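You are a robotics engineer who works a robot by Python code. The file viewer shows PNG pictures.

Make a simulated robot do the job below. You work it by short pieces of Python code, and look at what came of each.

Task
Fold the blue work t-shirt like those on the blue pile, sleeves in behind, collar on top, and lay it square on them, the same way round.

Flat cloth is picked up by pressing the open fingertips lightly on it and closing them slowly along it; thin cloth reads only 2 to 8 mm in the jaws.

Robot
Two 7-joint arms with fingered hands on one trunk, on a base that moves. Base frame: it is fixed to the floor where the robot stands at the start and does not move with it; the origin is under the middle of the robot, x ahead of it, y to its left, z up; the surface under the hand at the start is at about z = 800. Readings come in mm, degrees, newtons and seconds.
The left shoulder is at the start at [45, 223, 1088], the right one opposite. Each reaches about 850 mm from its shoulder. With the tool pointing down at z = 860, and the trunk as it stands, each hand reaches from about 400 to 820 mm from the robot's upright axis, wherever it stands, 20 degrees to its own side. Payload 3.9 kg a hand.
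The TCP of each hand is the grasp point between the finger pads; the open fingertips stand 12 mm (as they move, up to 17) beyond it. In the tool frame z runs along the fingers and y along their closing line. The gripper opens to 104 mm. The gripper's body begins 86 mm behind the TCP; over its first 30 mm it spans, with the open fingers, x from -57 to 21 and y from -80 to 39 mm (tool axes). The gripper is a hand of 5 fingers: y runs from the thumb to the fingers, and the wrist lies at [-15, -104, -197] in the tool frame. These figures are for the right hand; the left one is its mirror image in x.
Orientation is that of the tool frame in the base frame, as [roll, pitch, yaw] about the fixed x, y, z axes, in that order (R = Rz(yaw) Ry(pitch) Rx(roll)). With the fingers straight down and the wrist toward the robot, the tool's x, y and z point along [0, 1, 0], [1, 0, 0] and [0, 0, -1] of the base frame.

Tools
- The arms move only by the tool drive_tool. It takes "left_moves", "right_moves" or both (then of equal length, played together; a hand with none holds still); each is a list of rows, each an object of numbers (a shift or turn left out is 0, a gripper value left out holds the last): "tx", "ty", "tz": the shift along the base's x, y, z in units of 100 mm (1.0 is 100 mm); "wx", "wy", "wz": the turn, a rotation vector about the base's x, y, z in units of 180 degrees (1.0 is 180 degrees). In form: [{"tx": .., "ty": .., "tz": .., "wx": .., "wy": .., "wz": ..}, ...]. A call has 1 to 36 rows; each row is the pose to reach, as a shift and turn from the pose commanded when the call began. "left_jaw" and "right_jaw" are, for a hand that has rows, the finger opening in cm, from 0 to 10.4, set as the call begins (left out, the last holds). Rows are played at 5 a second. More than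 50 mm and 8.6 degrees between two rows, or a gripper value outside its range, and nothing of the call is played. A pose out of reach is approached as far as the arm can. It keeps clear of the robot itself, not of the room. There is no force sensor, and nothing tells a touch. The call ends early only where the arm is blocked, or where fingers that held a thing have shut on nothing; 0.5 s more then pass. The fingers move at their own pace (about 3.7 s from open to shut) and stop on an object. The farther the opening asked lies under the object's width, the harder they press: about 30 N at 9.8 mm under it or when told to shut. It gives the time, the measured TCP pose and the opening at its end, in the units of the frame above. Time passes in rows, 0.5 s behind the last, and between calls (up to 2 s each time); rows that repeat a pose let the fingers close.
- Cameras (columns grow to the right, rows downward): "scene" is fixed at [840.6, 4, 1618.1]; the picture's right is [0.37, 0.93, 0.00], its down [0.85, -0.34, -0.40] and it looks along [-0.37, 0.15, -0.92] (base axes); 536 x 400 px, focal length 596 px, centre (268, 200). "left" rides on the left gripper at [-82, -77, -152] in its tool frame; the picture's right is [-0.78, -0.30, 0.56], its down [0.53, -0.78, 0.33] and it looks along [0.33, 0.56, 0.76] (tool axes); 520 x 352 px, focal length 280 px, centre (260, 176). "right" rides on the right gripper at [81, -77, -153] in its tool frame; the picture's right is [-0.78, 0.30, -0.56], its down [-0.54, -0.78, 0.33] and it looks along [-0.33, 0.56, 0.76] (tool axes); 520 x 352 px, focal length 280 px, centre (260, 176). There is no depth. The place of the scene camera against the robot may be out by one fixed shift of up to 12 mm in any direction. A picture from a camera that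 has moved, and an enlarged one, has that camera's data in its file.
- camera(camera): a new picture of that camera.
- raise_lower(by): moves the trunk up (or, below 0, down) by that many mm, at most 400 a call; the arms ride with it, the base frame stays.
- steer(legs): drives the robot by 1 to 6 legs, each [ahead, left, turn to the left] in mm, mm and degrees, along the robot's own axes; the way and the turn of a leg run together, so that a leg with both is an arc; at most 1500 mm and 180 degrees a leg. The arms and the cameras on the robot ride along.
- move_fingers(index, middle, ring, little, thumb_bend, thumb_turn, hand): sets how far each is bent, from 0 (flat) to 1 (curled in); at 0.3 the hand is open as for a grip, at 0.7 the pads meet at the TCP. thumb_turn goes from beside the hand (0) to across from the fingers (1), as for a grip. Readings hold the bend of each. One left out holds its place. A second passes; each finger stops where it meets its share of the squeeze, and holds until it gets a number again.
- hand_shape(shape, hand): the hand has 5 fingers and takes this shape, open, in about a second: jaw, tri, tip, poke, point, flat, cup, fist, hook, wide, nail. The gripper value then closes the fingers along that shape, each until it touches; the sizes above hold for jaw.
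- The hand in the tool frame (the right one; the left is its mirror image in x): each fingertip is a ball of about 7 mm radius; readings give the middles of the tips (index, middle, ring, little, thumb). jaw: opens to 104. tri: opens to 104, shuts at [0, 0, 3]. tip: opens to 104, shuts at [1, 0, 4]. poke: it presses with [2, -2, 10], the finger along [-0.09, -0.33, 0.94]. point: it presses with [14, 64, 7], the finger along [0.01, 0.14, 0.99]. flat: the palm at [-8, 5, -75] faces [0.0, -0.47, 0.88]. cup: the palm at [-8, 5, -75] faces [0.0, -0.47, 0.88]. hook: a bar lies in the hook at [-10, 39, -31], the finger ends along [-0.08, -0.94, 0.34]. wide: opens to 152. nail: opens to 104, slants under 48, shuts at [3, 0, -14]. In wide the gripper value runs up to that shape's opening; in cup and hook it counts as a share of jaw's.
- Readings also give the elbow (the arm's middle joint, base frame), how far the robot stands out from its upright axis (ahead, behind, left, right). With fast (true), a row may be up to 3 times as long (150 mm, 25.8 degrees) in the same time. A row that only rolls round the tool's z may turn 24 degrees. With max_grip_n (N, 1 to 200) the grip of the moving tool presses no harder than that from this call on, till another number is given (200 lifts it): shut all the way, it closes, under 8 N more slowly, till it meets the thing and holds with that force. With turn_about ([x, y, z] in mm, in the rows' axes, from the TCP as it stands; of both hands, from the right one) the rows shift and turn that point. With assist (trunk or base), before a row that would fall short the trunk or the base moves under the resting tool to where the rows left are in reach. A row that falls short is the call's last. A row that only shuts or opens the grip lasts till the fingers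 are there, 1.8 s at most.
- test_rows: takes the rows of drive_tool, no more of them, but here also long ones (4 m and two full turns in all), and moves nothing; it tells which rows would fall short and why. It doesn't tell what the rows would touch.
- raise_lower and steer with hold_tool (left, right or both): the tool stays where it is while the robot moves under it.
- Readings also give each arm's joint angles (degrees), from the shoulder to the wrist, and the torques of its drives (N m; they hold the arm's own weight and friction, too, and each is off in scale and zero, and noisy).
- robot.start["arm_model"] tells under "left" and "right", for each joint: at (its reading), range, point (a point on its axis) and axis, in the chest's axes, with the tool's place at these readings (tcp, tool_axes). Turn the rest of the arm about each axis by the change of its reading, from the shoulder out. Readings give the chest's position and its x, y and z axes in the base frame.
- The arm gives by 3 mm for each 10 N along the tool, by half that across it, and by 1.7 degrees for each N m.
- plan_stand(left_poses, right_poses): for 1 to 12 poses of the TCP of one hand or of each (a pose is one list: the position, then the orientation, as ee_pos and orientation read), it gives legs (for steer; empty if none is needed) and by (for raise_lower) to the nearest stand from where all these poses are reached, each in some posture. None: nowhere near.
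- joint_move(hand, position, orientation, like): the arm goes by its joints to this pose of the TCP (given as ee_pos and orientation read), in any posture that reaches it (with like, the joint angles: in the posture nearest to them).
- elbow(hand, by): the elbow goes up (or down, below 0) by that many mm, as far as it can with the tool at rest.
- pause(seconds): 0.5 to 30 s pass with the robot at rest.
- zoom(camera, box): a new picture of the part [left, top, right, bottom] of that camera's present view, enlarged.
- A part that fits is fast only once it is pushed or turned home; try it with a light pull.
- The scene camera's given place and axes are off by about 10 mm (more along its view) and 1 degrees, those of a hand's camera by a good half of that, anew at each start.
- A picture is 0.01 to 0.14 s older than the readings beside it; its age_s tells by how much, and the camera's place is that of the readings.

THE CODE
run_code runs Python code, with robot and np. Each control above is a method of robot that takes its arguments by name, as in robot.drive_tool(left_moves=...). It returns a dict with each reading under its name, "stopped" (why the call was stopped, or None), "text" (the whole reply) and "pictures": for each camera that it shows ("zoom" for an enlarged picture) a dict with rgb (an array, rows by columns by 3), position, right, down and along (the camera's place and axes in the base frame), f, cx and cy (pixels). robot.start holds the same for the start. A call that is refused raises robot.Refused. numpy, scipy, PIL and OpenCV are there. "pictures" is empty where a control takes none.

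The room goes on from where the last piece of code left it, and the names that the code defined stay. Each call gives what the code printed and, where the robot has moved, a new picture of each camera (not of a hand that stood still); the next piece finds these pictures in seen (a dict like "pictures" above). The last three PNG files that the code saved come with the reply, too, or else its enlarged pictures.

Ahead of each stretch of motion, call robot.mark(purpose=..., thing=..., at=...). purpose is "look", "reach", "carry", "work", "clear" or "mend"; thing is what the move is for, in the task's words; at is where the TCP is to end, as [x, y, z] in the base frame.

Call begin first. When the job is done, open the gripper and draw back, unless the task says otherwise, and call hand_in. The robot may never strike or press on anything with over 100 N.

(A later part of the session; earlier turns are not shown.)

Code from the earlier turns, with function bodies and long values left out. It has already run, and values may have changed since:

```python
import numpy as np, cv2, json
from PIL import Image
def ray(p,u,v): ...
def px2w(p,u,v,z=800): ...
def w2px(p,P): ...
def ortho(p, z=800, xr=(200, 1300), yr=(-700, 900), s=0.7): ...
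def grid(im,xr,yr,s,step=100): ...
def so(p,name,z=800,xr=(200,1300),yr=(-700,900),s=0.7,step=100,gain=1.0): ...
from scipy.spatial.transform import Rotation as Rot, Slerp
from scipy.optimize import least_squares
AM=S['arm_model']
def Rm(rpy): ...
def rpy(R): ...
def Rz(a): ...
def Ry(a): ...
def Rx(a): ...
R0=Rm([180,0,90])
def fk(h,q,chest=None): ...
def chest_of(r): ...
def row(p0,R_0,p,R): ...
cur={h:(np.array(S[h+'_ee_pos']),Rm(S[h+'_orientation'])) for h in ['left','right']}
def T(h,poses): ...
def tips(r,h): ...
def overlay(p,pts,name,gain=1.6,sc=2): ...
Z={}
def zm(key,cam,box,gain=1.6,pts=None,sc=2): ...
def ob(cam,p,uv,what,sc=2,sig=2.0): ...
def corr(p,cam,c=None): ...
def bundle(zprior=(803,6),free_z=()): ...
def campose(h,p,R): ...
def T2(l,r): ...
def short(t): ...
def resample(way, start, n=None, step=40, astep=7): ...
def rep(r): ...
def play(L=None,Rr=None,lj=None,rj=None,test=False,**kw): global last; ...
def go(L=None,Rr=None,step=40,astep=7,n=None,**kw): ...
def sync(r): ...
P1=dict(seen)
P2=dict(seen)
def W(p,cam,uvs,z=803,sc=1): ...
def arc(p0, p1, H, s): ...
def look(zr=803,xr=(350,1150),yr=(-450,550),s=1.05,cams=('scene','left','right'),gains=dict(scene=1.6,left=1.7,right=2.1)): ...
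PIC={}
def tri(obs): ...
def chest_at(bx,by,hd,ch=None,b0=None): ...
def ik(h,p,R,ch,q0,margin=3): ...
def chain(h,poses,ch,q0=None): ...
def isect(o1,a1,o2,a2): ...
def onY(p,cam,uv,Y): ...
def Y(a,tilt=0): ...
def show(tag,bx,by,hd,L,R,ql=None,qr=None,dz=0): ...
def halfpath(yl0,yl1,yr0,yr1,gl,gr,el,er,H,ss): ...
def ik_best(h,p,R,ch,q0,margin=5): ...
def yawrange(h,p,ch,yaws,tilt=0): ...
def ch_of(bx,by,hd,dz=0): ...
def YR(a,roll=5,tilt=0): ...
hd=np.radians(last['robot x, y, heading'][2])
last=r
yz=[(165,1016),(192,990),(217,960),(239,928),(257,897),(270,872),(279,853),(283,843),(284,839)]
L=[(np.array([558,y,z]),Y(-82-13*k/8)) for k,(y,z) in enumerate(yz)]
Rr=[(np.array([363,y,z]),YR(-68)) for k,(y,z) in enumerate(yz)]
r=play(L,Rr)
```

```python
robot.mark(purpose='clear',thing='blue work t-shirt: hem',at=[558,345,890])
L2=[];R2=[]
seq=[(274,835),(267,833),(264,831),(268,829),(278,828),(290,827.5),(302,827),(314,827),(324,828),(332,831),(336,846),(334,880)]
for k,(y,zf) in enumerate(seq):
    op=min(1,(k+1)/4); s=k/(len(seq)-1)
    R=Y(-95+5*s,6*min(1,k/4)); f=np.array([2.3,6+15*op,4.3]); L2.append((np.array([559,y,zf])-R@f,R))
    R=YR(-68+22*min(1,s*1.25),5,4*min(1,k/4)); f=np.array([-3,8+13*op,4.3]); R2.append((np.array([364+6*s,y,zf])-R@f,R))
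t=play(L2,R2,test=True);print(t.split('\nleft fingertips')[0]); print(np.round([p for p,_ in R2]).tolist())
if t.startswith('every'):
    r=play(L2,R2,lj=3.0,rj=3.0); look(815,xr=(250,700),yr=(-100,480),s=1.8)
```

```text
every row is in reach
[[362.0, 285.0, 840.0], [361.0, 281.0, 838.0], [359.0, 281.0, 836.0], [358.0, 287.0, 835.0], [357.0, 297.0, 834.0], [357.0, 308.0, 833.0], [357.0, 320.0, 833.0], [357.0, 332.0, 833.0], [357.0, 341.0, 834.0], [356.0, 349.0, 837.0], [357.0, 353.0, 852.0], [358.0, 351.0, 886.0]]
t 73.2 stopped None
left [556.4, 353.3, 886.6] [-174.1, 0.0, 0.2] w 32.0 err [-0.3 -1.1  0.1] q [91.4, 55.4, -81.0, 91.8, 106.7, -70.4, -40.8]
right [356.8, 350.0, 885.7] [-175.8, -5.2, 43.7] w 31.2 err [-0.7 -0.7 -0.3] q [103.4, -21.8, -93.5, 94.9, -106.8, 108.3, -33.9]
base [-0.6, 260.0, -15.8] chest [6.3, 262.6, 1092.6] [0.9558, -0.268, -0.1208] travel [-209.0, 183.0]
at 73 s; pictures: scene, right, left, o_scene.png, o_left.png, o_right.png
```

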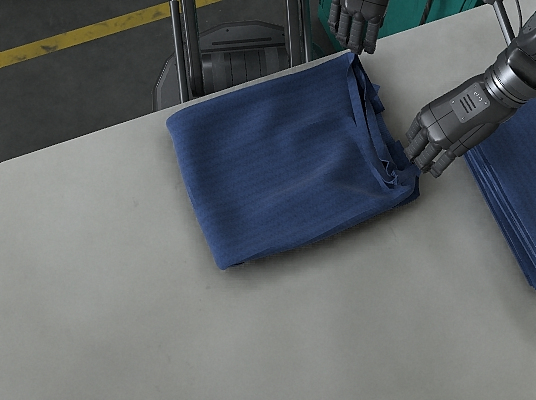

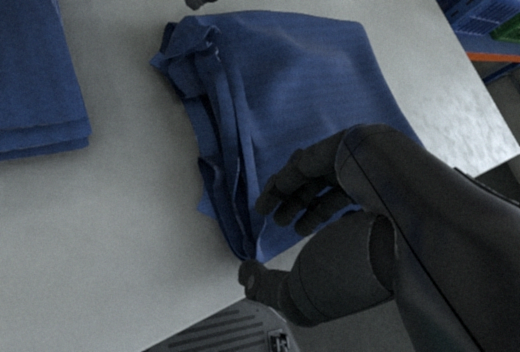

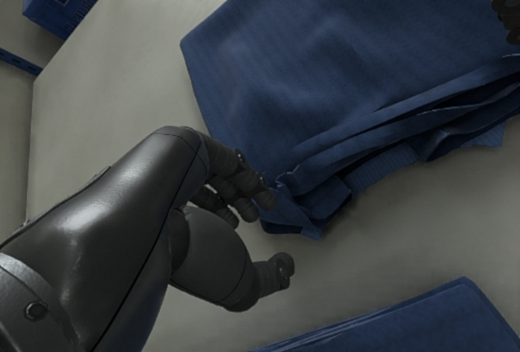

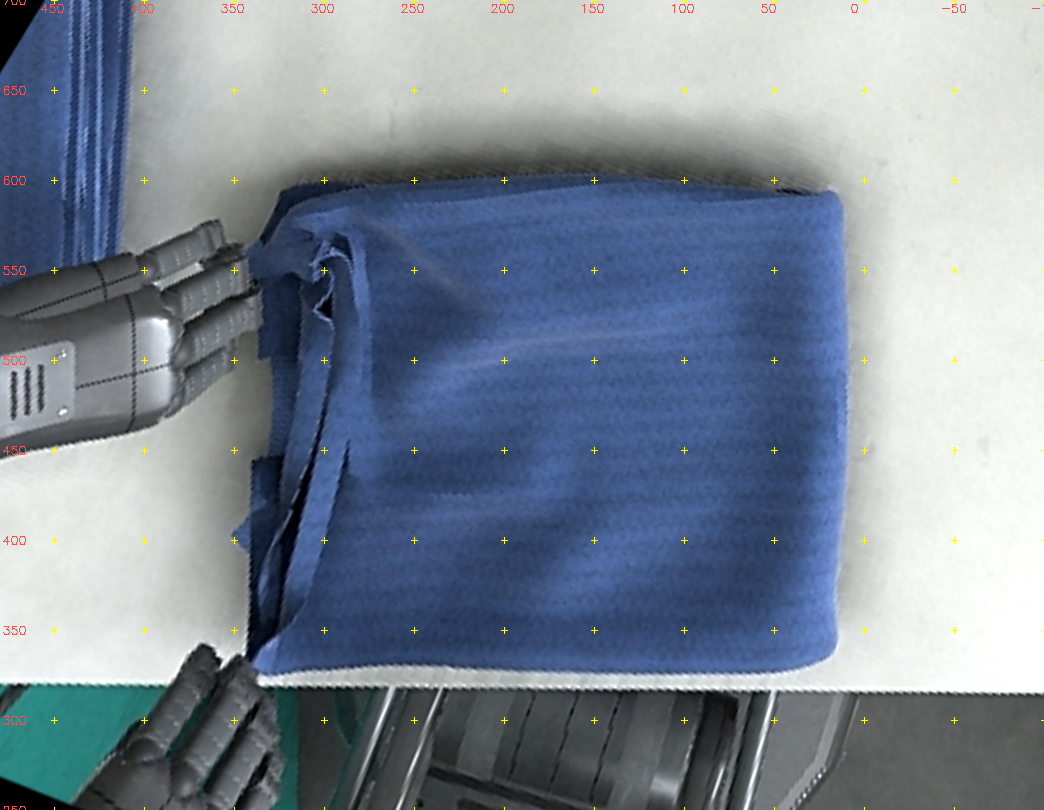

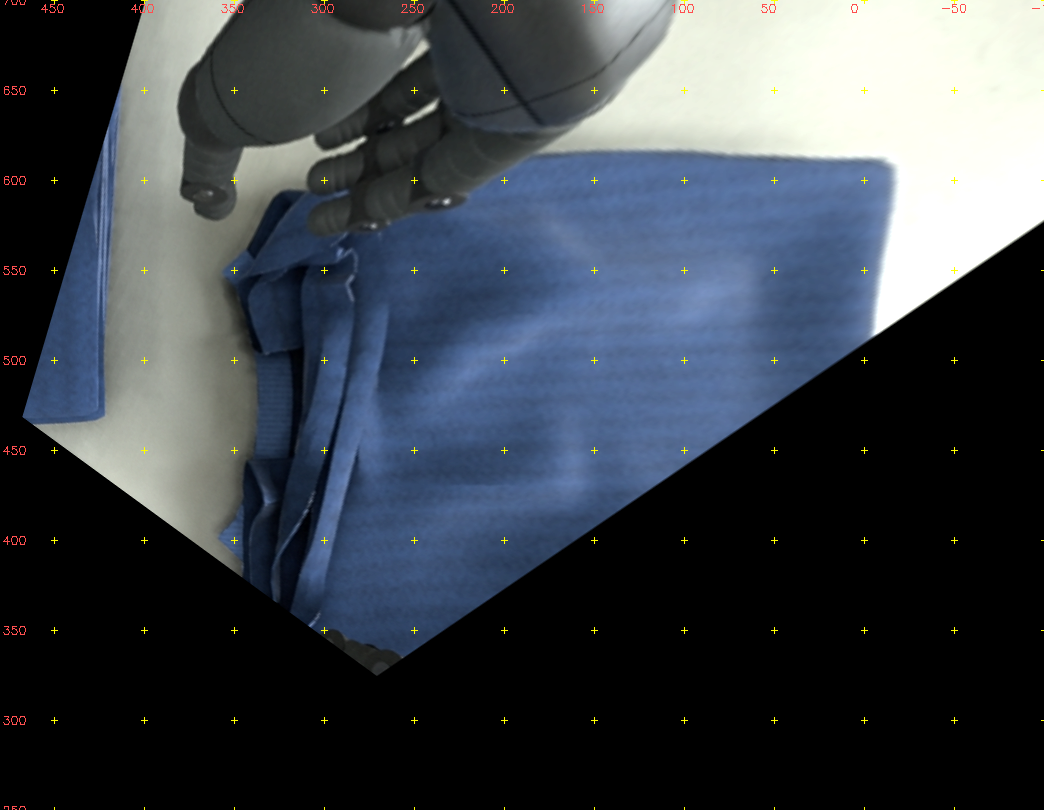

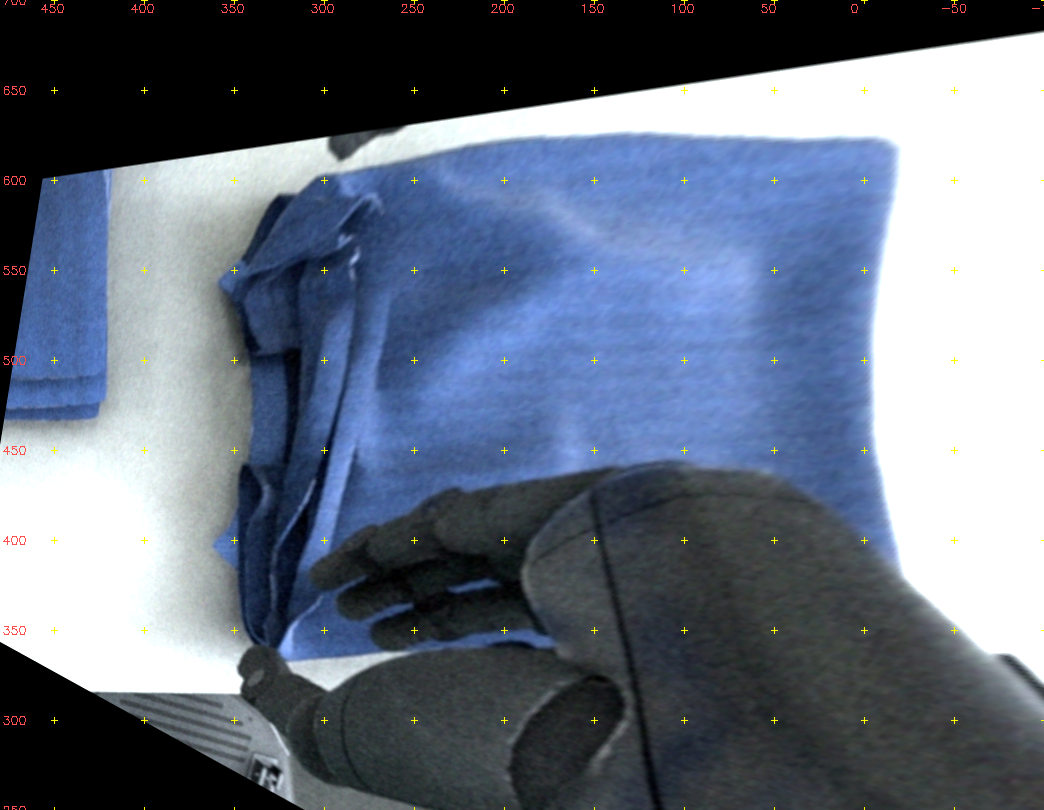

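```python
zm('a','left',[240,40,520,250],2.6)
zm('b','right',[100,0,330,280],2.6)
zm('c','scene',[150,40,440,280],1.9);
```

```text
at 73 s; pictures: a.png, b.png, c.png
```

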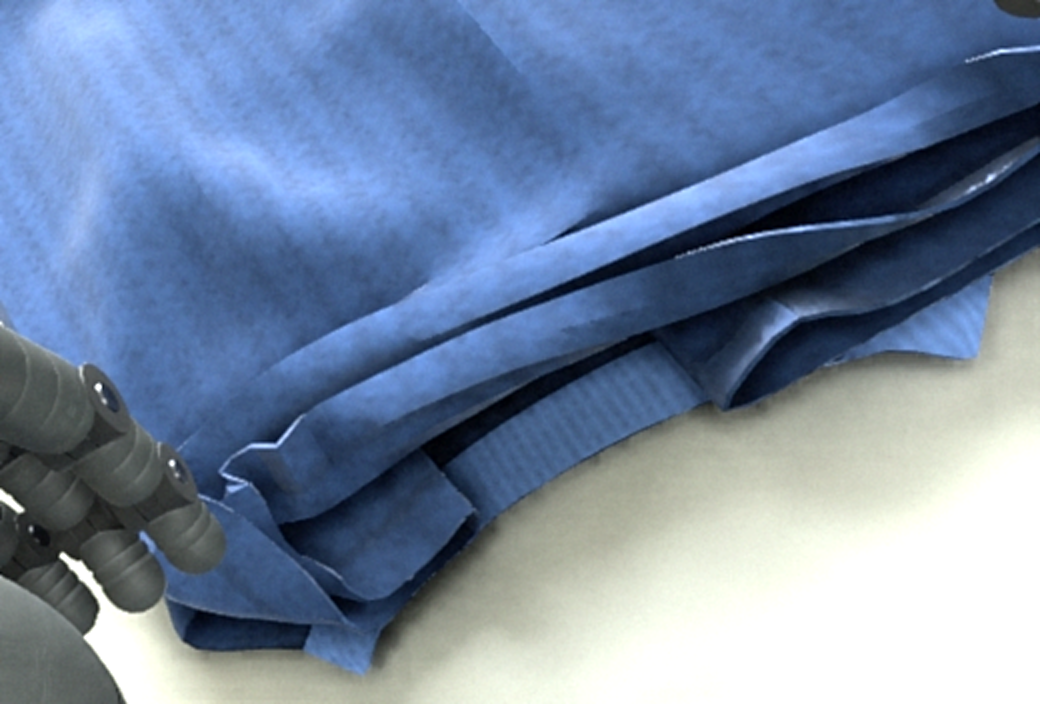

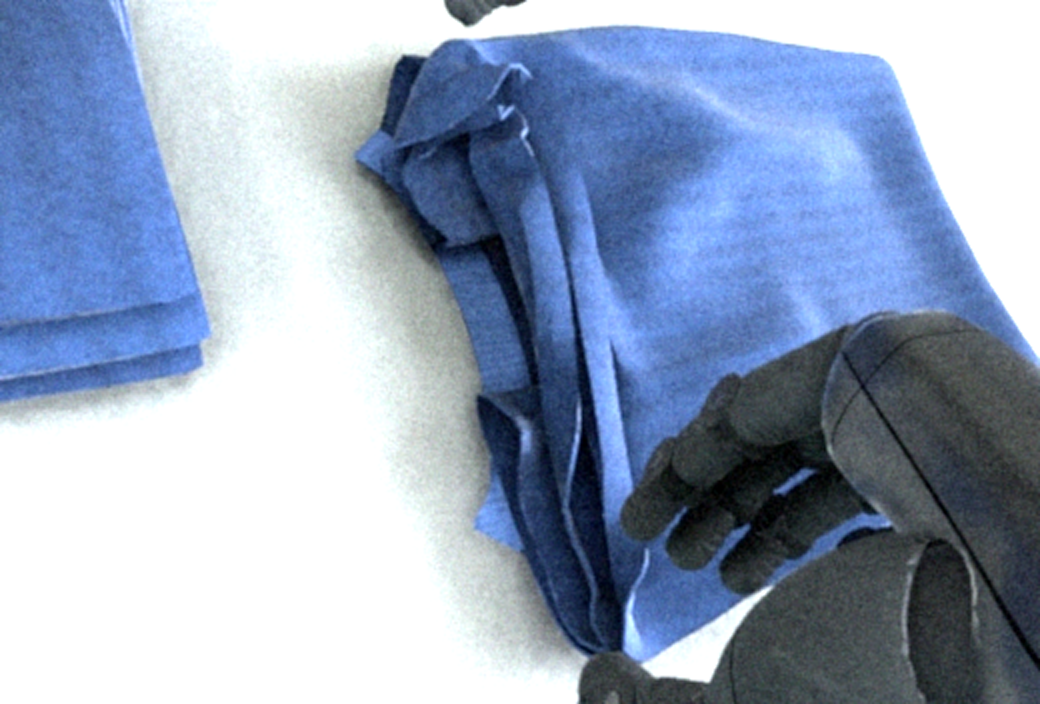

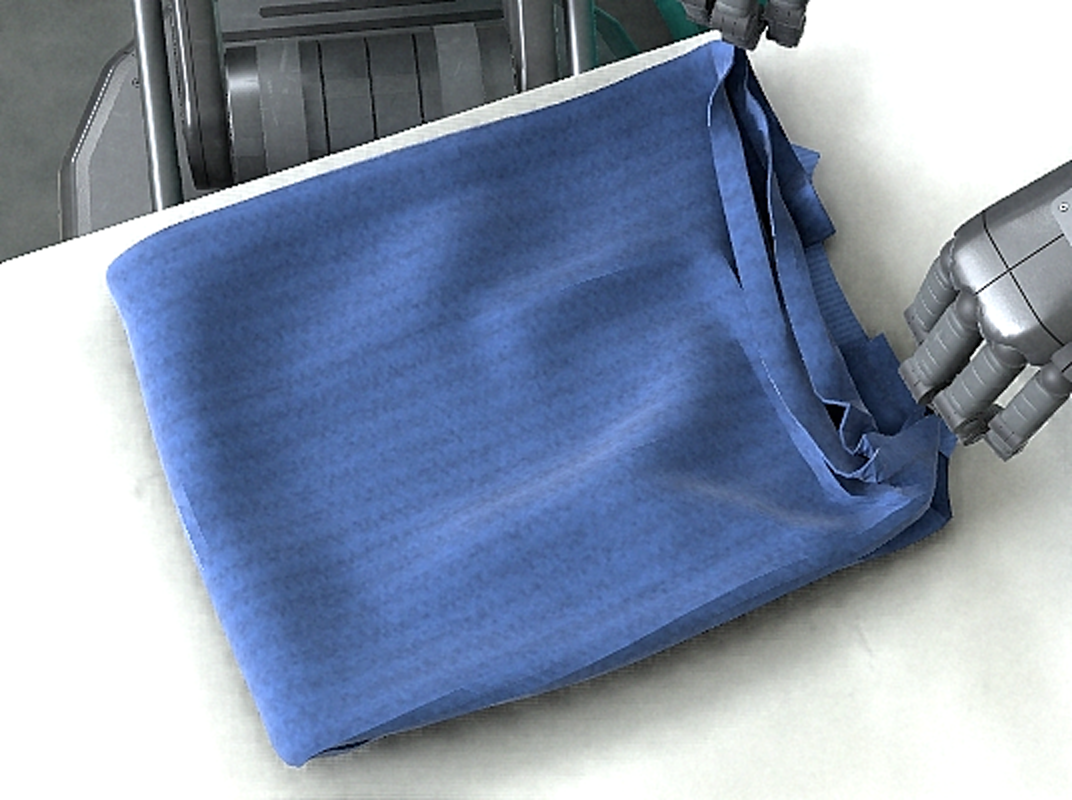

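```python
print(tri([(Z['c'],'scene',(297,762),2),(Z['b'],'right',(880,60),2),(PIC['left'],'left',(182,42),1)]))
def YL(a,tilt=0,roll=0): return Rz(a)@Ry(tilt)@R0@Ry(roll)
for yl,tl in [(-68,20),(-60,20),(-68,14),(-75,14)]:
    Lp=[((558,200,890),YL(-80,10)),((558,10,870),YL(yl,tl)),((558,10,820),YL(yl,tl)),((558,30,820),YL(yl,tl)),((555,150,1050),YL(yl,0))]
    Rp=[((368,200,890),YR(-60,5,10)),((372,10,870),YR(-70,0,20)),((372,10,820),YR(-70,0,20)),((372,30,820),YR(-70,0,20)),((372,150,1050),YR(-60,0,10))]
    print(yl,tl,play(Lp,Rp,test=True).split('\nleft fingertips')[0])
def F(a,lean): return Ry(lean)@Rz(a)@R0
ql=[110,30,-80,70,90,-50,20]; qr=[120,10,-100,80,-110,50,-100]
for st in [(80,280,10),(60,280,12)]:
    show('lay',*st,[((650,600,1240),F(10,-35)),((820,662,1220),F(12,-50)),((700,662,1060),F(12,-45)),((560,662,920),F(12,-45)),((490,662,878),F(12,-45)),((440,662,900),F(12,-40))],[((650,410,1240),F(22,-35)),((820,470,1220),F(25,-50)),((700,470,1060),F(25,-45)),((560,470,920),F(25,-45)),((490,470,878),F(25,-45)),((440,470,900),F(25,-40))],ql,qr)
```

```text
(array([598.8,  19.7, 831. ]), [1.5, 3.4, 2.0])
-68 20 every row is in reach
-60 20 every row is in reach
-68 14 every row is in reach
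-75 14 every row is in reach
lay (80, 280, 10)
  L (650, 600, 1240) 0.0 [122, 47, -78, 95, 59, -68, 55] [253.0, 772.0, 1193.0]
  L (820, 662, 1220) 0.0 [110, 33, -80, 60, 43, -35, 53] [328.0, 719.0, 1156.0]
  L (700, 662, 1060) 0.0 [92, 57, -77, 102, 21, -45, 76] [228.0, 805.0, 1076.0]
  L (560, 662, 920) 0.0 [71, 77, -83, 127, -15, -48, 106] [111.0, 836.0, 1049.0]
  L (490, 662, 878) 0.0 [62, 85, -89, 135, -33, -51, 119] [65.0, 838.0, 1060.0]
  L (440, 662, 900) 13.6 [104, 98, -126, 141, -24, -40, 110] [-2.0, 828.0, 1072.0]
  R (650, 410, 1240) 0.0 [143, 12, -103, 86, -113, 68, -114] [395.0, 64.0, 1320.0]
  R (820, 470, 1220) 0.0 [127, -5, -112, 46, -129, 43, -121] [434.0, 169.0, 1245.0]
  R (700, 470, 1060) 0.0 [126, 2, -117, 88, -146, 66, -88] [447.0, 130.0, 1241.0]
  R (560, 470, 920) 0.0 [115, -9, -122, 108, -154, 94, -68] [453.0, 193.0, 1179.0]
  R (490, 470, 878) 0.0 [109, -17, -123, 112, -154, 106, -62] [441.0, 236.0, 1143.0]
  R (440, 470, 900) 0.0 [110, -17, -115, 117, -147, 111, -63] [439.0, 237.0, 1150.0]
lay (60, 280, 12)
  L (650, 600, 1240) 0.0 [122, 42, -79, 89, 59, -65, 53] [238.0, 760.0, 1200.0]
  L (820, 662, 1220) 0.0 [111, 25, -81, 48, 49, -30, 47] [318.0, 691.0, 1166.0]
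  L (700, 662, 1060) 0.0 [91, 51, -75, 95, 22, -43, 73] [220.0, 794.0, 1070.0]
  L (560, 662, 920) 0.0 [68, 70, -77, 122, -11, -46, 100] [106.0, 830.0, 1029.0]
  L (490, 662, 878) 0.0 [58, 79, -81, 131, -28, -49, 114] [53.0, 835.0, 1039.0]
  L (440, 662, 900) 0.0 [60, 89, -80, 141, -18, -48, 108] [8.0, 836.0, 1075.0]
  R (650, 410, 1240) 0.0 [142, 14, -104, 84, -113, 67, -116] [387.0, 65.0, 1314.0]
  R (820, 470, 1220) 0.0 [125, -4, -113, 41, -128, 41, -125] [425.0, 177.0, 1235.0]
  R (700, 470, 1060) 0.0 [126, 3, -119, 86, -146, 64, -88] [434.0, 137.0, 1240.0]
  R (560, 470, 920) 0.0 [116, -6, -124, 107, -155, 92, -68] [441.0, 190.0, 1184.0]
  R (490, 470, 878) 0.0 [110, -13, -125, 111, -155, 104, -62] [433.0, 228.0, 1149.0]
  R (440, 470, 900) 0.0 [111, -14, -116, 117, -147, 109, -63] [428.0, 234.0, 1157.0]
at 73 s; pictures: scene
```

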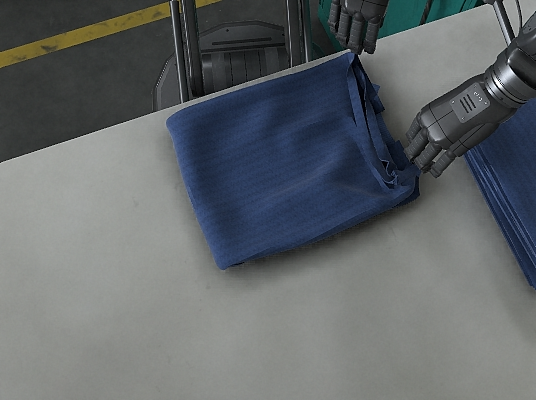

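```python
for Y0 in (900,1000,1100): print(Y0,[onY(P1['left'],'left',q,Y0).tolist() for q in [(0,12),(138,97),(0,105),(116,153),(57,60),(32,112),(120,97),(101,143)]])
Image.fromarray(np.vstack([np.clip(P1['left']['rgb']*2.5,0,255),np.clip(P2['left']['rgb']*2.5,0,255)]).astype(np.uint8)).resize((780,1056)).save('a.png')
robot.mark(purpose='reach',thing='crease of the folded blue work t-shirt',at=[558,22,822])
RLc=YL(-70,18); RRc=YR(-70,0,18)
Lw=[((558,200,892),YL(-80,10)),((558,25,880),RLc)]; Rw=[((368,200,892),YR(-60,3,10)),((372,25,880),RRc)]
t=go(Lw,Rw,test=True); print(t.split('\nleft fingertips')[0])
if t.startswith('every'):
    r=go(Lw,Rw,lj=4.6,rj=4.6); look(820,xr=(280,680),yr=(-100,200),s=2.6,cams=('left','right'))
```

```text
900 [[741.0, 900.0, 1150.0], [743.0, 900.0, 832.0], [563.0, 900.0, 1085.0], [565.0, 900.0, 834.0], [713.0, 900.0, 1034.0], [576.0, 900.0, 1034.0], [714.0, 900.0, 877.0], [574.0, 900.0, 879.0]]
1000 [[786.0, 1000.0, 1146.0], [788.0, 1000.0, 788.0], [585.0, 1000.0, 1073.0], [588.0, 1000.0, 789.0], [755.0, 1000.0, 1016.0], [600.0, 1000.0, 1015.0], [756.0, 1000.0, 839.0], [598.0, 1000.0, 840.0]]
1100 [[831.0, 1100.0, 1143.0], [834.0, 1100.0, 743.0], [607.0, 1100.0, 1061.0], [610.0, 1100.0, 745.0], [797.0, 1100.0, 998.0], [624.0, 1100.0, 997.0], [798.0, 1100.0, 800.0], [621.0, 1100.0, 802.0]]
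every row is in reach
t 75.7 stopped None
left [558.0, 24.4, 879.6] [-161.6, -0.1, 20.1] w 46.4 err [ 0.  -0.6 -0.4] q [98.6, -6.2, -90.8, 40.6, 94.1, -72.1, -7.9]
right [371.7, 23.7, 879.8] [-162.0, -0.1, 20.0] w 45.2 err [-0.3 -1.3 -0.2] q [109.9, 35.7, -102.4, 117.9, -96.4, 94.4, -44.4]
base [-0.6, 260.1, -15.7] chest [6.9, 259.6, 1092.3] [0.9557, -0.2676, -0.1224] travel [-209.0, 183.0]
at 76 s; pictures: scene, right, left, a.png, o_left.png, o_right.png
```

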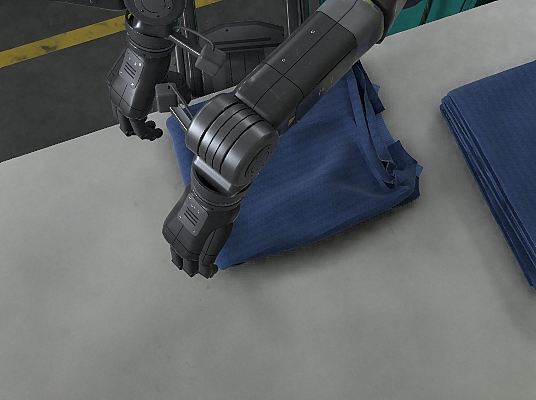

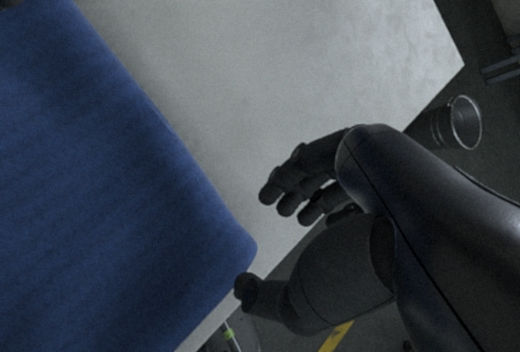

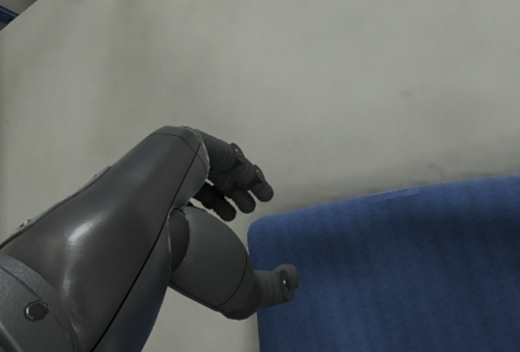

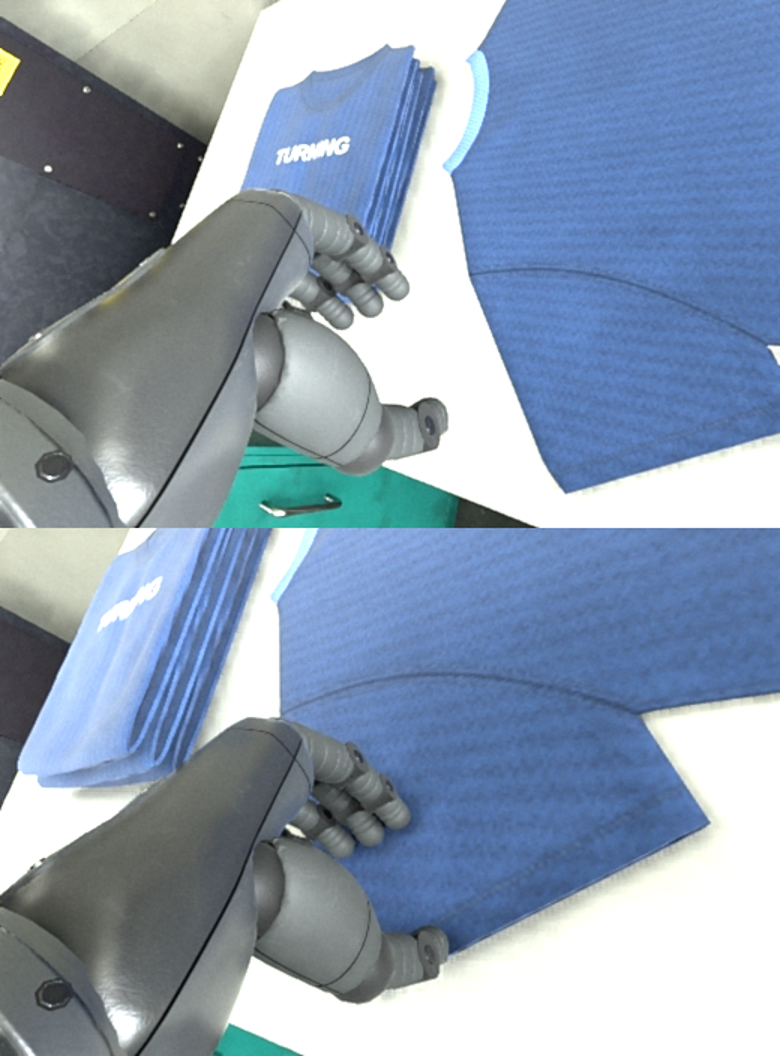

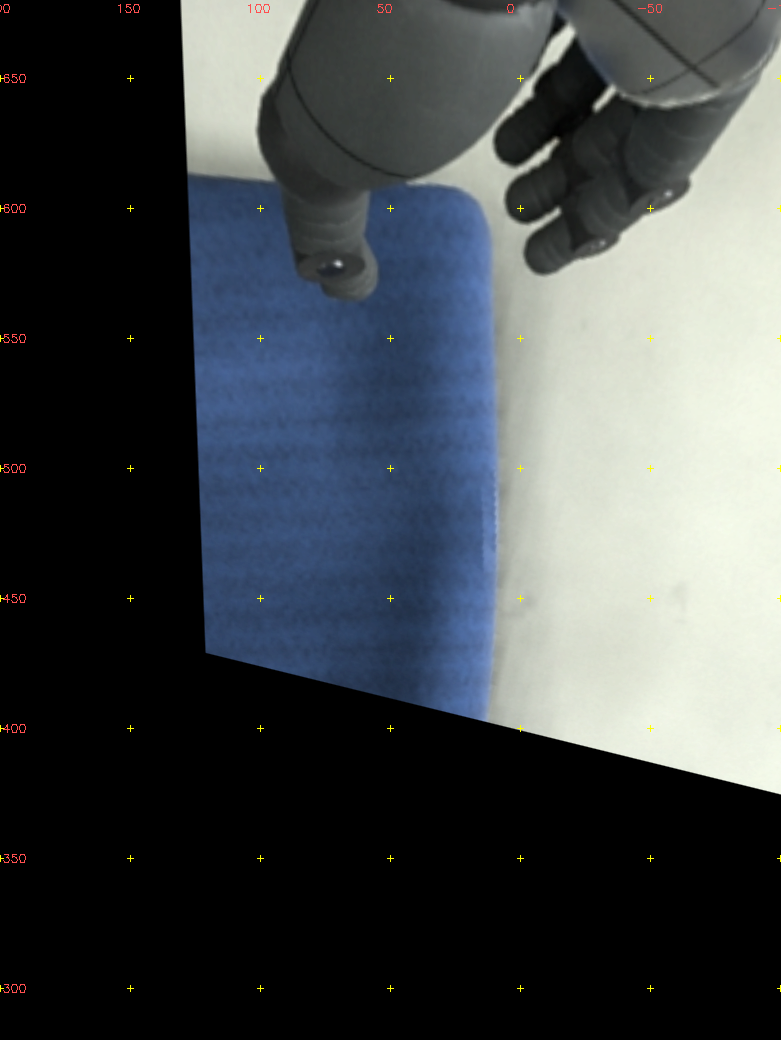

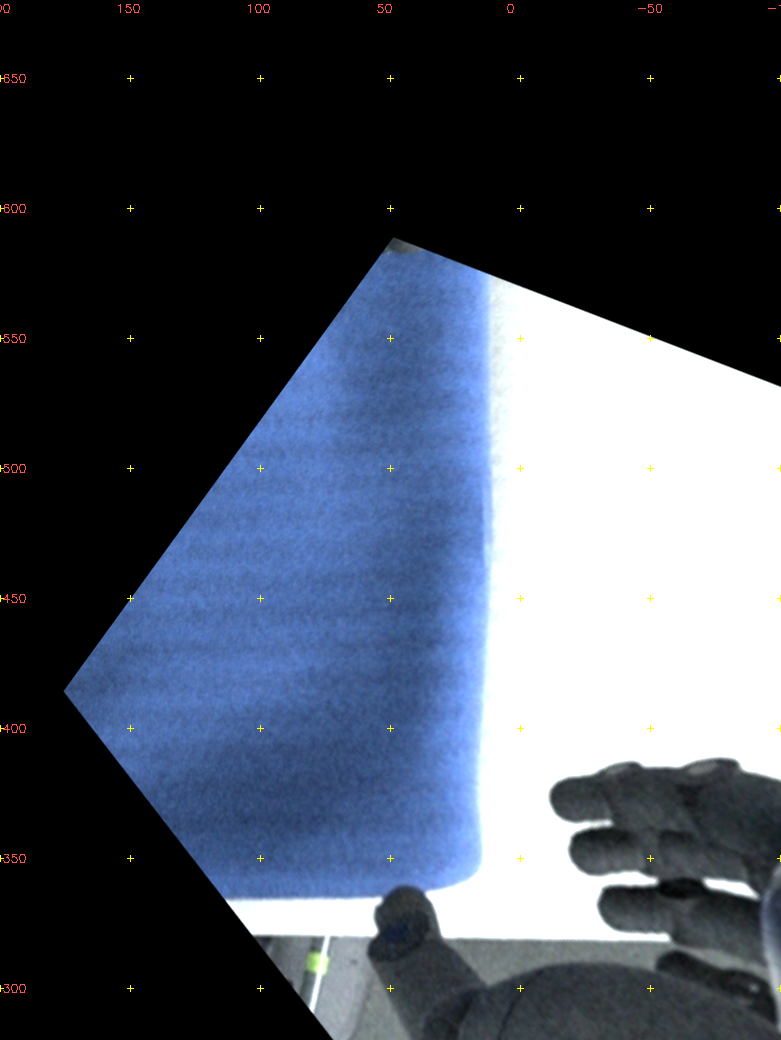

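```python
zs=np.arange(700,1301,50)
for nm,P in [('P1',P1),('P2',P2)]:
    p=corr(P['left'],'left'); print(nm,np.round(p['position']))
    print([(int(z_),)+tuple(np.round(w2px(p,[258,641,z_])[:2]).astype(int).tolist()) for z_ in zs])
print('handle',[onY(P1['left'],'left',q,635).tolist() for q in [(175,337),(222,332)]])
print('machine bearings',[(np.round(corr(P['left'],'left')['position'][:2]).tolist(),round(float(np.degrees(np.arctan2(*ray(corr(P['left'],'left'),*q)[1][1::-1]))),1)) for P,q in [(P1,(70,55)),(P2,(20,66))]])
for p,R in [((520,150,980),Y(62)),((480,100,950),Y(55,-10)),((500,60,930),Y(60,-10))]:
    c=campose('left',p,R); print(p,np.round(c['position']),[tuple(np.round(w2px(c,[258,641,z_])[:2]).astype(int).tolist()) for z_ in (800,900,1000,1100,1200)],[tuple(np.round(w2px(c,[50,700,z_])[:2]).astype(int).tolist()) for z_ in (900,1000,1100)])
```

```text
P1 [ 391.  126. 1176.]
[(700, 181, 298), (750, 163, 298), (800, 143, 298), (850, 119, 297), (900, 92, 297), (950, 60, 297), (1000, 22, 296), (1050, -24, 296), (1100, -80, 296), (1150, -151, 295), (1200, -243, 294), (1250, -368, 293), (1300, -546, 291)]
P2 [372.  77. 974.]
[(700, 75, 309), (750, 42, 309), (800, 4, 310), (850, -42, 311), (900, -99, 312), (950, -169, 314), (1000, -259, 315), (1050, -380, 318), (1100, -548, 321), (1150, -801, 326), (1200, -1223, 334), (1250, -2065, 351), (1300, -4584, 401)]
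handle [[179.0, 635.0, 693.0], [176.0, 635.0, 535.0]]
machine bearings [([391.0, 126.0], 65.6), ([372.0, 77.0], 66.1)]
(520, 150, 980) [ 554.   47. 1140.] [(111, 221), (64, 210), (4, 197), (-79, 178), (-198, 152)] [(10, 275), (-53, 271), (-138, 267)]
(480, 100, 950) [ 486.  -28. 1095.] [(112, 238), (69, 223), (14, 205), (-56, 181), (-149, 149)] [(9, 294), (-51, 284), (-127, 272)]
(500, 60, 930) [ 517.  -67. 1075.] [(107, 214), (65, 198), (13, 177), (-52, 152), (-136, 118)] [(11, 259), (-44, 247), (-112, 231)]
at 76 s; pictures: none, as the robot has not moved
```

```python
RLc=YL(-72,9); RRc=YR(-70,0,9)
thL=np.array(last['left_fingertips'][4]); thR=np.array(last['right_fingertips'][4])
gl=np.array([558,49,818.])-RLc@thL; gr=np.array([373,54,818.])-RRc@thR
print(gl,gr,gl+np.array(last['left_fingertips'])[:3]@RLc.T,gr+np.array(last['right_fingertips'])[:3]@RRc.T)
robot.mark(purpose='reach',thing='crease of the folded blue work t-shirt',at=[float(v) for v in np.round(gl)])
L=[(gl+[0,0,h],YL(-72,9+h/8)) for h in (40,22,10,3,0)]; Rr=[(gr+[0,0,h],YR(-70,0,9+h/8)) for h in (40,22,10,3,0)]
t=play(L,Rr,test=True); print(t.split('\nleft fingertips')[0])
if t.startswith('every'):
    r=play(L,Rr); print(tips(r,'left')[[0,1,4]],tips(r,'right')[[0,1,4]])
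    zm('a','left',[170,130,460,326],2.2); zm('b','right',[110,140,380,322],2.6)
```

```text
[567.41358949  19.70434381 816.67001456] [382.99254473  24.49904591 815.80164666] [[ 5.70390003e+02 -9.51973616e+00  8.07464901e+02]
 [ 5.87384685e+02 -4.22198095e+00  8.07532383e+02]
 [ 6.01531601e+02  1.32097470e-01  8.11545710e+02]] [[ 3.98921491e+02 -5.53027253e-01  8.07059091e+02]
 [ 3.82947061e+02 -6.66069655e+00  8.07521648e+02]
 [ 3.67371873e+02 -1.24033703e+01  8.11155543e+02]]
every row is in reach
t 77.8 stopped None
left [567.1, 18.6, 816.9] [-170.8, -0.1, 17.9] w 44.4 err [-0.3 -1.1  0.2] q [90.7, -0.1, -90.0, 48.9, 89.2, -58.3, -8.6]
right [382.6, 22.1, 816.7] [-171.1, -0.4, 19.9] w 45.2 err [-0.4 -2.4  0.9] q [104.2, 28.8, -109.6, 116.4, -109.0, 94.9, -36.9]
base [-0.6, 260.0, -15.8] chest [6.4, 259.2, 1092.3] [0.9557, -0.2677, -0.122] travel [-209.0, 183.0]
[[570.03093717 -10.59349272 807.58390692]
 [587.03477554  -5.32567393 807.68171106]
 [557.81606023  47.34058842 817.43576076]] [[398.54728776  -2.97354084 808.05294484]
 [382.55929945  -9.05351917 808.39659186]
 [372.64357938  51.61681203 818.84883601]]
at 78 s; pictures: scene, right, left, a.png, b.png
```

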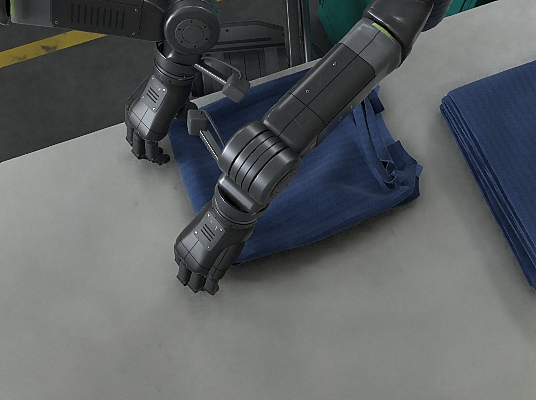

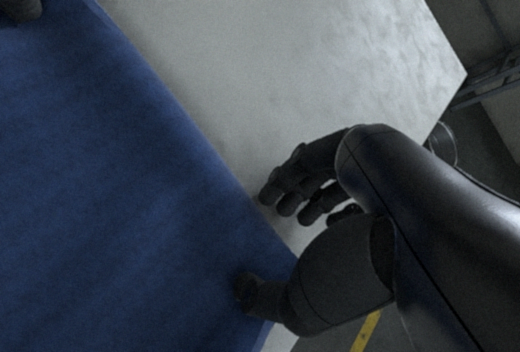

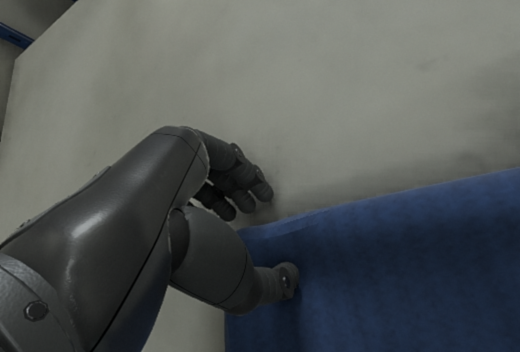

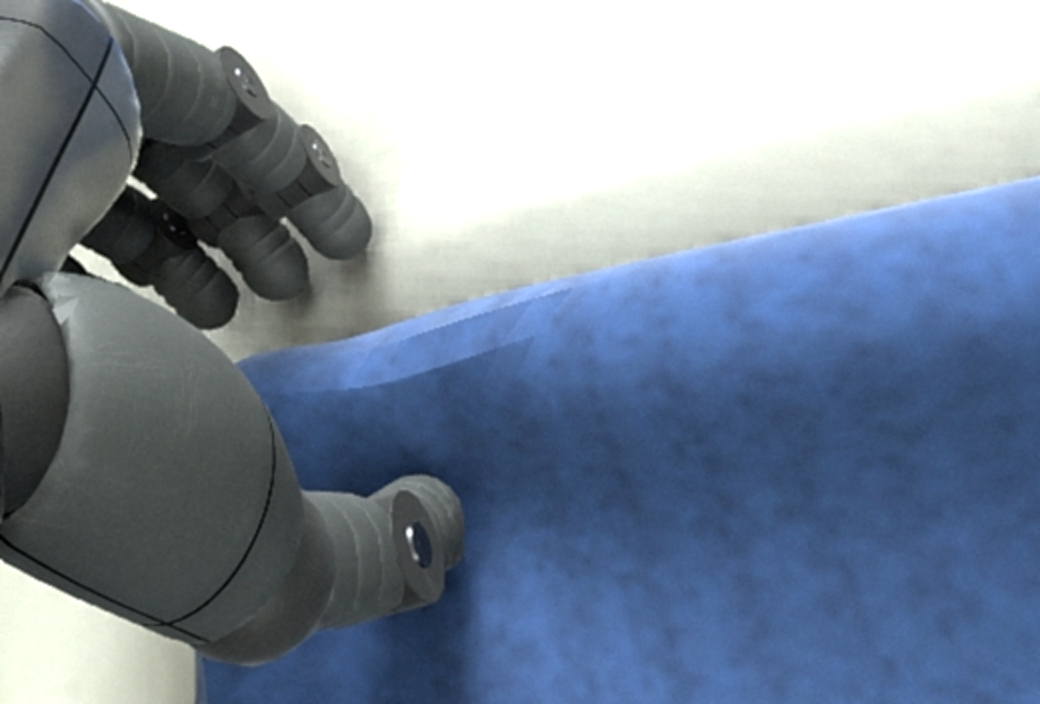

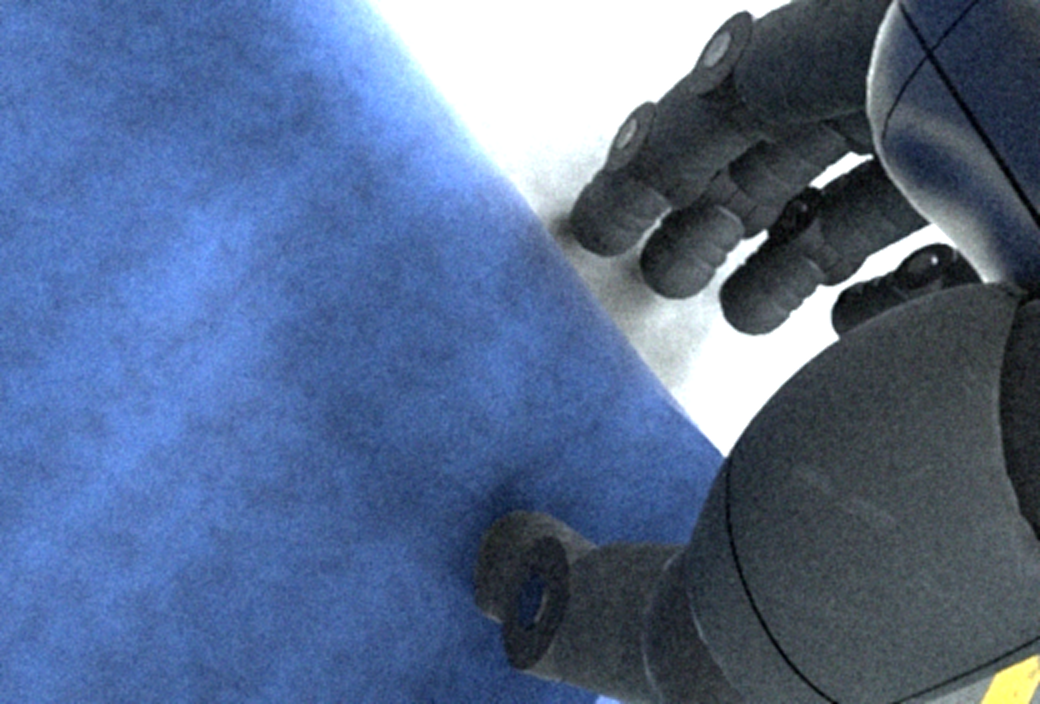

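```python
RLc=cur['left'][1]; RRc=cur['right'][1]
dl=-RLc[:,1].copy(); dr=-RRc[:,1].copy(); dl[2]=dr[2]=0.04
fr=[0,0.08,0.2,0.34,0.48,0.62,0.76,0.9,1,1,1]
L=[(gl+dl*19*f+[0,0,-1],RLc) for f in fr]; Rr=[(gr+dr*19*f+[0,0,-1],RRc) for f in fr]
r=play(L,Rr,lj=0,rj=0)
print(r['left_fingertips'],r['right_fingertips'])
zm('a','left',[170,130,460,326],2.2); zm('b','right',[110,140,380,322],2.6);
```

```text
t 80.6 stopped None
left [560.5, 36.3, 817.6] [-170.9, 0.0, 17.9] w 0.0 err [-1.1 -1.3  1.2] q [91.7, 4.4, -92.0, 56.4, 89.4, -57.2, -5.1]
right [376.7, 39.9, 817.6] [-170.9, -0.4, 19.9] w 0.0 err [ 0.1 -2.2  2. ] q [104.6, 26.2, -109.7, 117.1, -107.5, 95.3, -33.8]
base [-0.6, 260.1, -15.7] chest [6.1, 259.4, 1092.1] [0.9558, -0.2676, -0.1219] travel [-209.0, 183.0]
[[-5.5, 3.1, 4.7], [13.3, 2.2, 3.8], [28.1, 0.4, 1.5], [41.8, 1.8, -11.4], [1.3, -15.7, 2.4]] [[5.8, 7.7, 5.5], [-10.9, 6.0, 4.1], [-28.0, 0.8, 0.0], [-42.4, 2.2, -12.3], [0.2, -12.1, 3.4]]
at 81 s; pictures: scene, right, left, a.png, b.png
```

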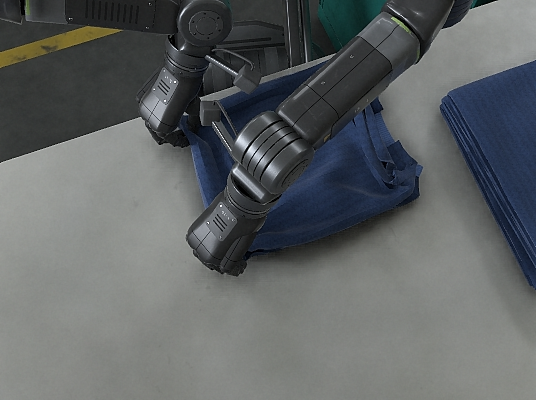

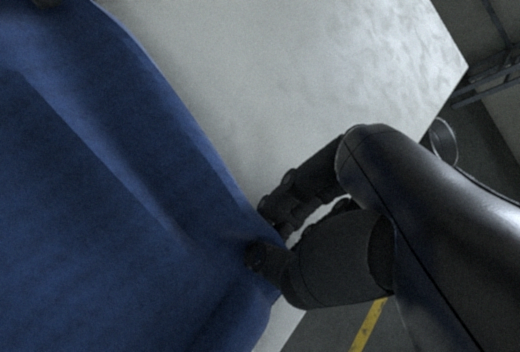

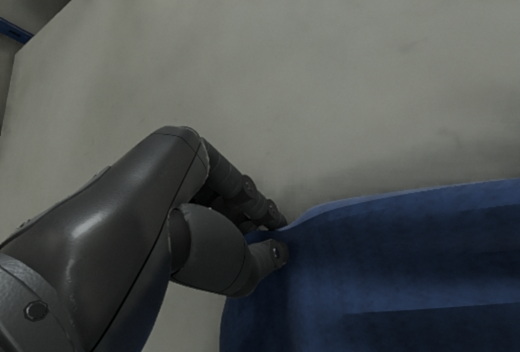

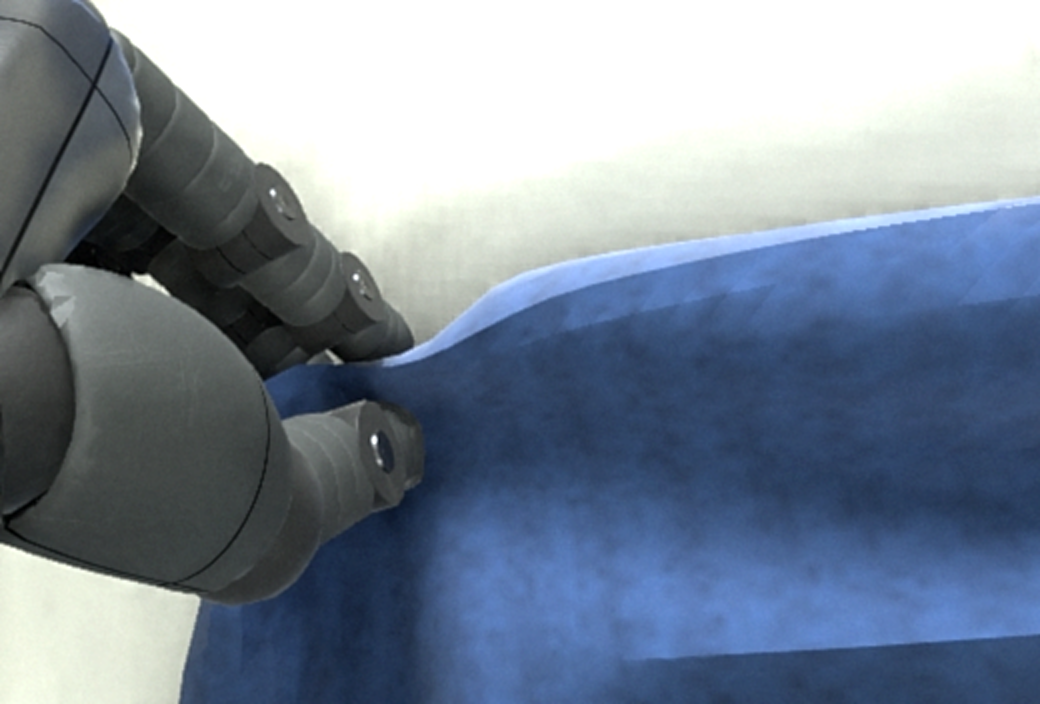

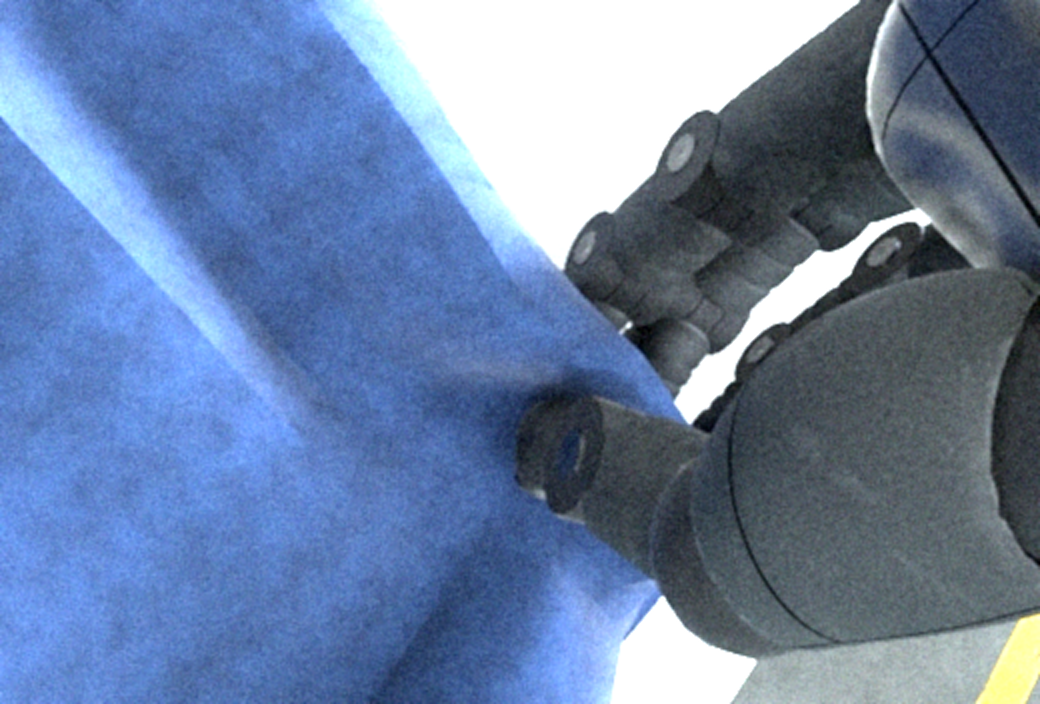

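```python
def ik_el(h,p,R,ch,q0,eldir,margin=4):
    rg=np.array(AM[h]['range']); lo=rg[:,0]+margin; hi=rg[:,1]-margin
    q0=np.clip(q0,lo+1e-3,hi-1e-3); eldir=np.array(eldir,float)
    def f(q):
        P,Rt,pts=fk(h,q,ch); mid=(pts[1]+pts[5])/2
        return np.r_[P-p,Rot.from_matrix(Rt@R.T).as_rotvec()*200,(pts[3]-(mid+eldir*300))*0.02]
    s=least_squares(f,q0,bounds=(lo,hi),max_nfev=200); return s.x,np.linalg.norm(s.fun[:6])
def sim(h,poses,ch,q,every=1):
    for k,(p,R) in enumerate(poses):
        q,e=ik(h,np.array(p,float),R,ch,q)
        if k%every==every-1 or k==len(poses)-1:
            pts=fk(h,q,ch)[2]; print('  ',h[0],np.round(p).astype(int).tolist(),round(e,1),np.round(q).astype(int).tolist(),'el',np.round(pts[3]).astype(int).tolist(),'wr',np.round(pts[5]).astype(int).tolist())
    return q
chB=chest_at(85,220,12)
layL=[((700,640,1240),F(18,-40)),((820,657,1215),F(18,-48)),((700,657,1060),F(18,-45)),((560,657,920),F(18,-42)),((500,657,880),F(18,-40)),((460,657,900),F(18,-30)),((450,640,980),F(18,-10))]
for nm,d,q0 in [('up',(0,0.1,1),[160,20,-90,80,0,-60,60]),('down',(0,0.1,-1),[40,10,-10,90,80,-30,40])]:
    q,e=ik_el('left',np.array(layL[0][0],float),layL[0][1],chB,np.array(q0,float),d); print(nm,e)
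    sim('left',resample(layL[1:],layL[0],24),chB,q,3)
```

```text
up 0.05500406027516159
   l [792, 653, 1221] 0.0 [139, 28, -140, 60, 71, -16, 77] el [275, 637, 1275] wr [578, 635, 1283]
   l [779, 657, 1162] 0.0 [131, 39, -126, 71, 40, -23, 93] el [264, 683, 1227] wr [564, 639, 1221]
   l [721, 657, 1087] 0.0 [126, 52, -120, 91, 22, -32, 103] el [220, 730, 1183] wr [507, 639, 1151]
   l [657, 657, 1017] 0.0 [120, 63, -120, 106, 9, -38, 108] el [173, 759, 1143] wr [445, 639, 1086]
   l [590, 657, 950] 0.0 [113, 74, -121, 118, -4, -41, 114] el [121, 773, 1109] wr [380, 639, 1024]
   l [516, 657, 890] 0.0 [107, 84, -125, 127, -18, -43, 118] el [63, 776, 1085] wr [309, 639, 973]
   l [458, 654, 913] 0.0 [111, 95, -114, 136, 25, -45, 79] el [6, 767, 1078] wr [277, 636, 1043]
   l [450, 640, 980] 0.0 [123, 85, -102, 131, 65, -69, 58] el [57, 775, 1105] wr [313, 622, 1156]
down 0.04564821654655065
   l [792, 653, 1221] 0.0 [88, 11, -3, 60, 14, -60, 9] el [383, 575, 1058] wr [578, 635, 1282]
   l [779, 657, 1162] 0.0 [77, 12, -2, 71, 15, -59, 9] el [368, 580, 997] wr [564, 639, 1221]
   l [721, 657, 1087] 0.0 [60, 15, 2, 91, 17, -63, 11] el [324, 587, 916] wr [507, 639, 1151]
   l [657, 657, 1017] 0.0 [44, 17, 6, 106, 20, -65, 11] el [261, 587, 851] wr [445, 639, 1086]
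   l [590, 657, 950] 0.0 [27, 18, 13, 118, 24, -62, 9] el [181, 578, 804] wr [380, 639, 1024]
   l [516, 657, 890] 0.0 [9, 18, 20, 127, 30, -57, 6] el [89, 560, 780] wr [309, 639, 973]
   l [458, 654, 913] 0.0 [12, 28, 23, 136, 35, -82, 15] el [90, 615, 806] wr [277, 636, 1043]
   l [450, 640, 980] 0.0 [39, 42, 8, 131, 44, -112, 28] el [180, 694, 894] wr [313, 622, 1156]
at 81 s; pictures: none, as the robot has not moved
```

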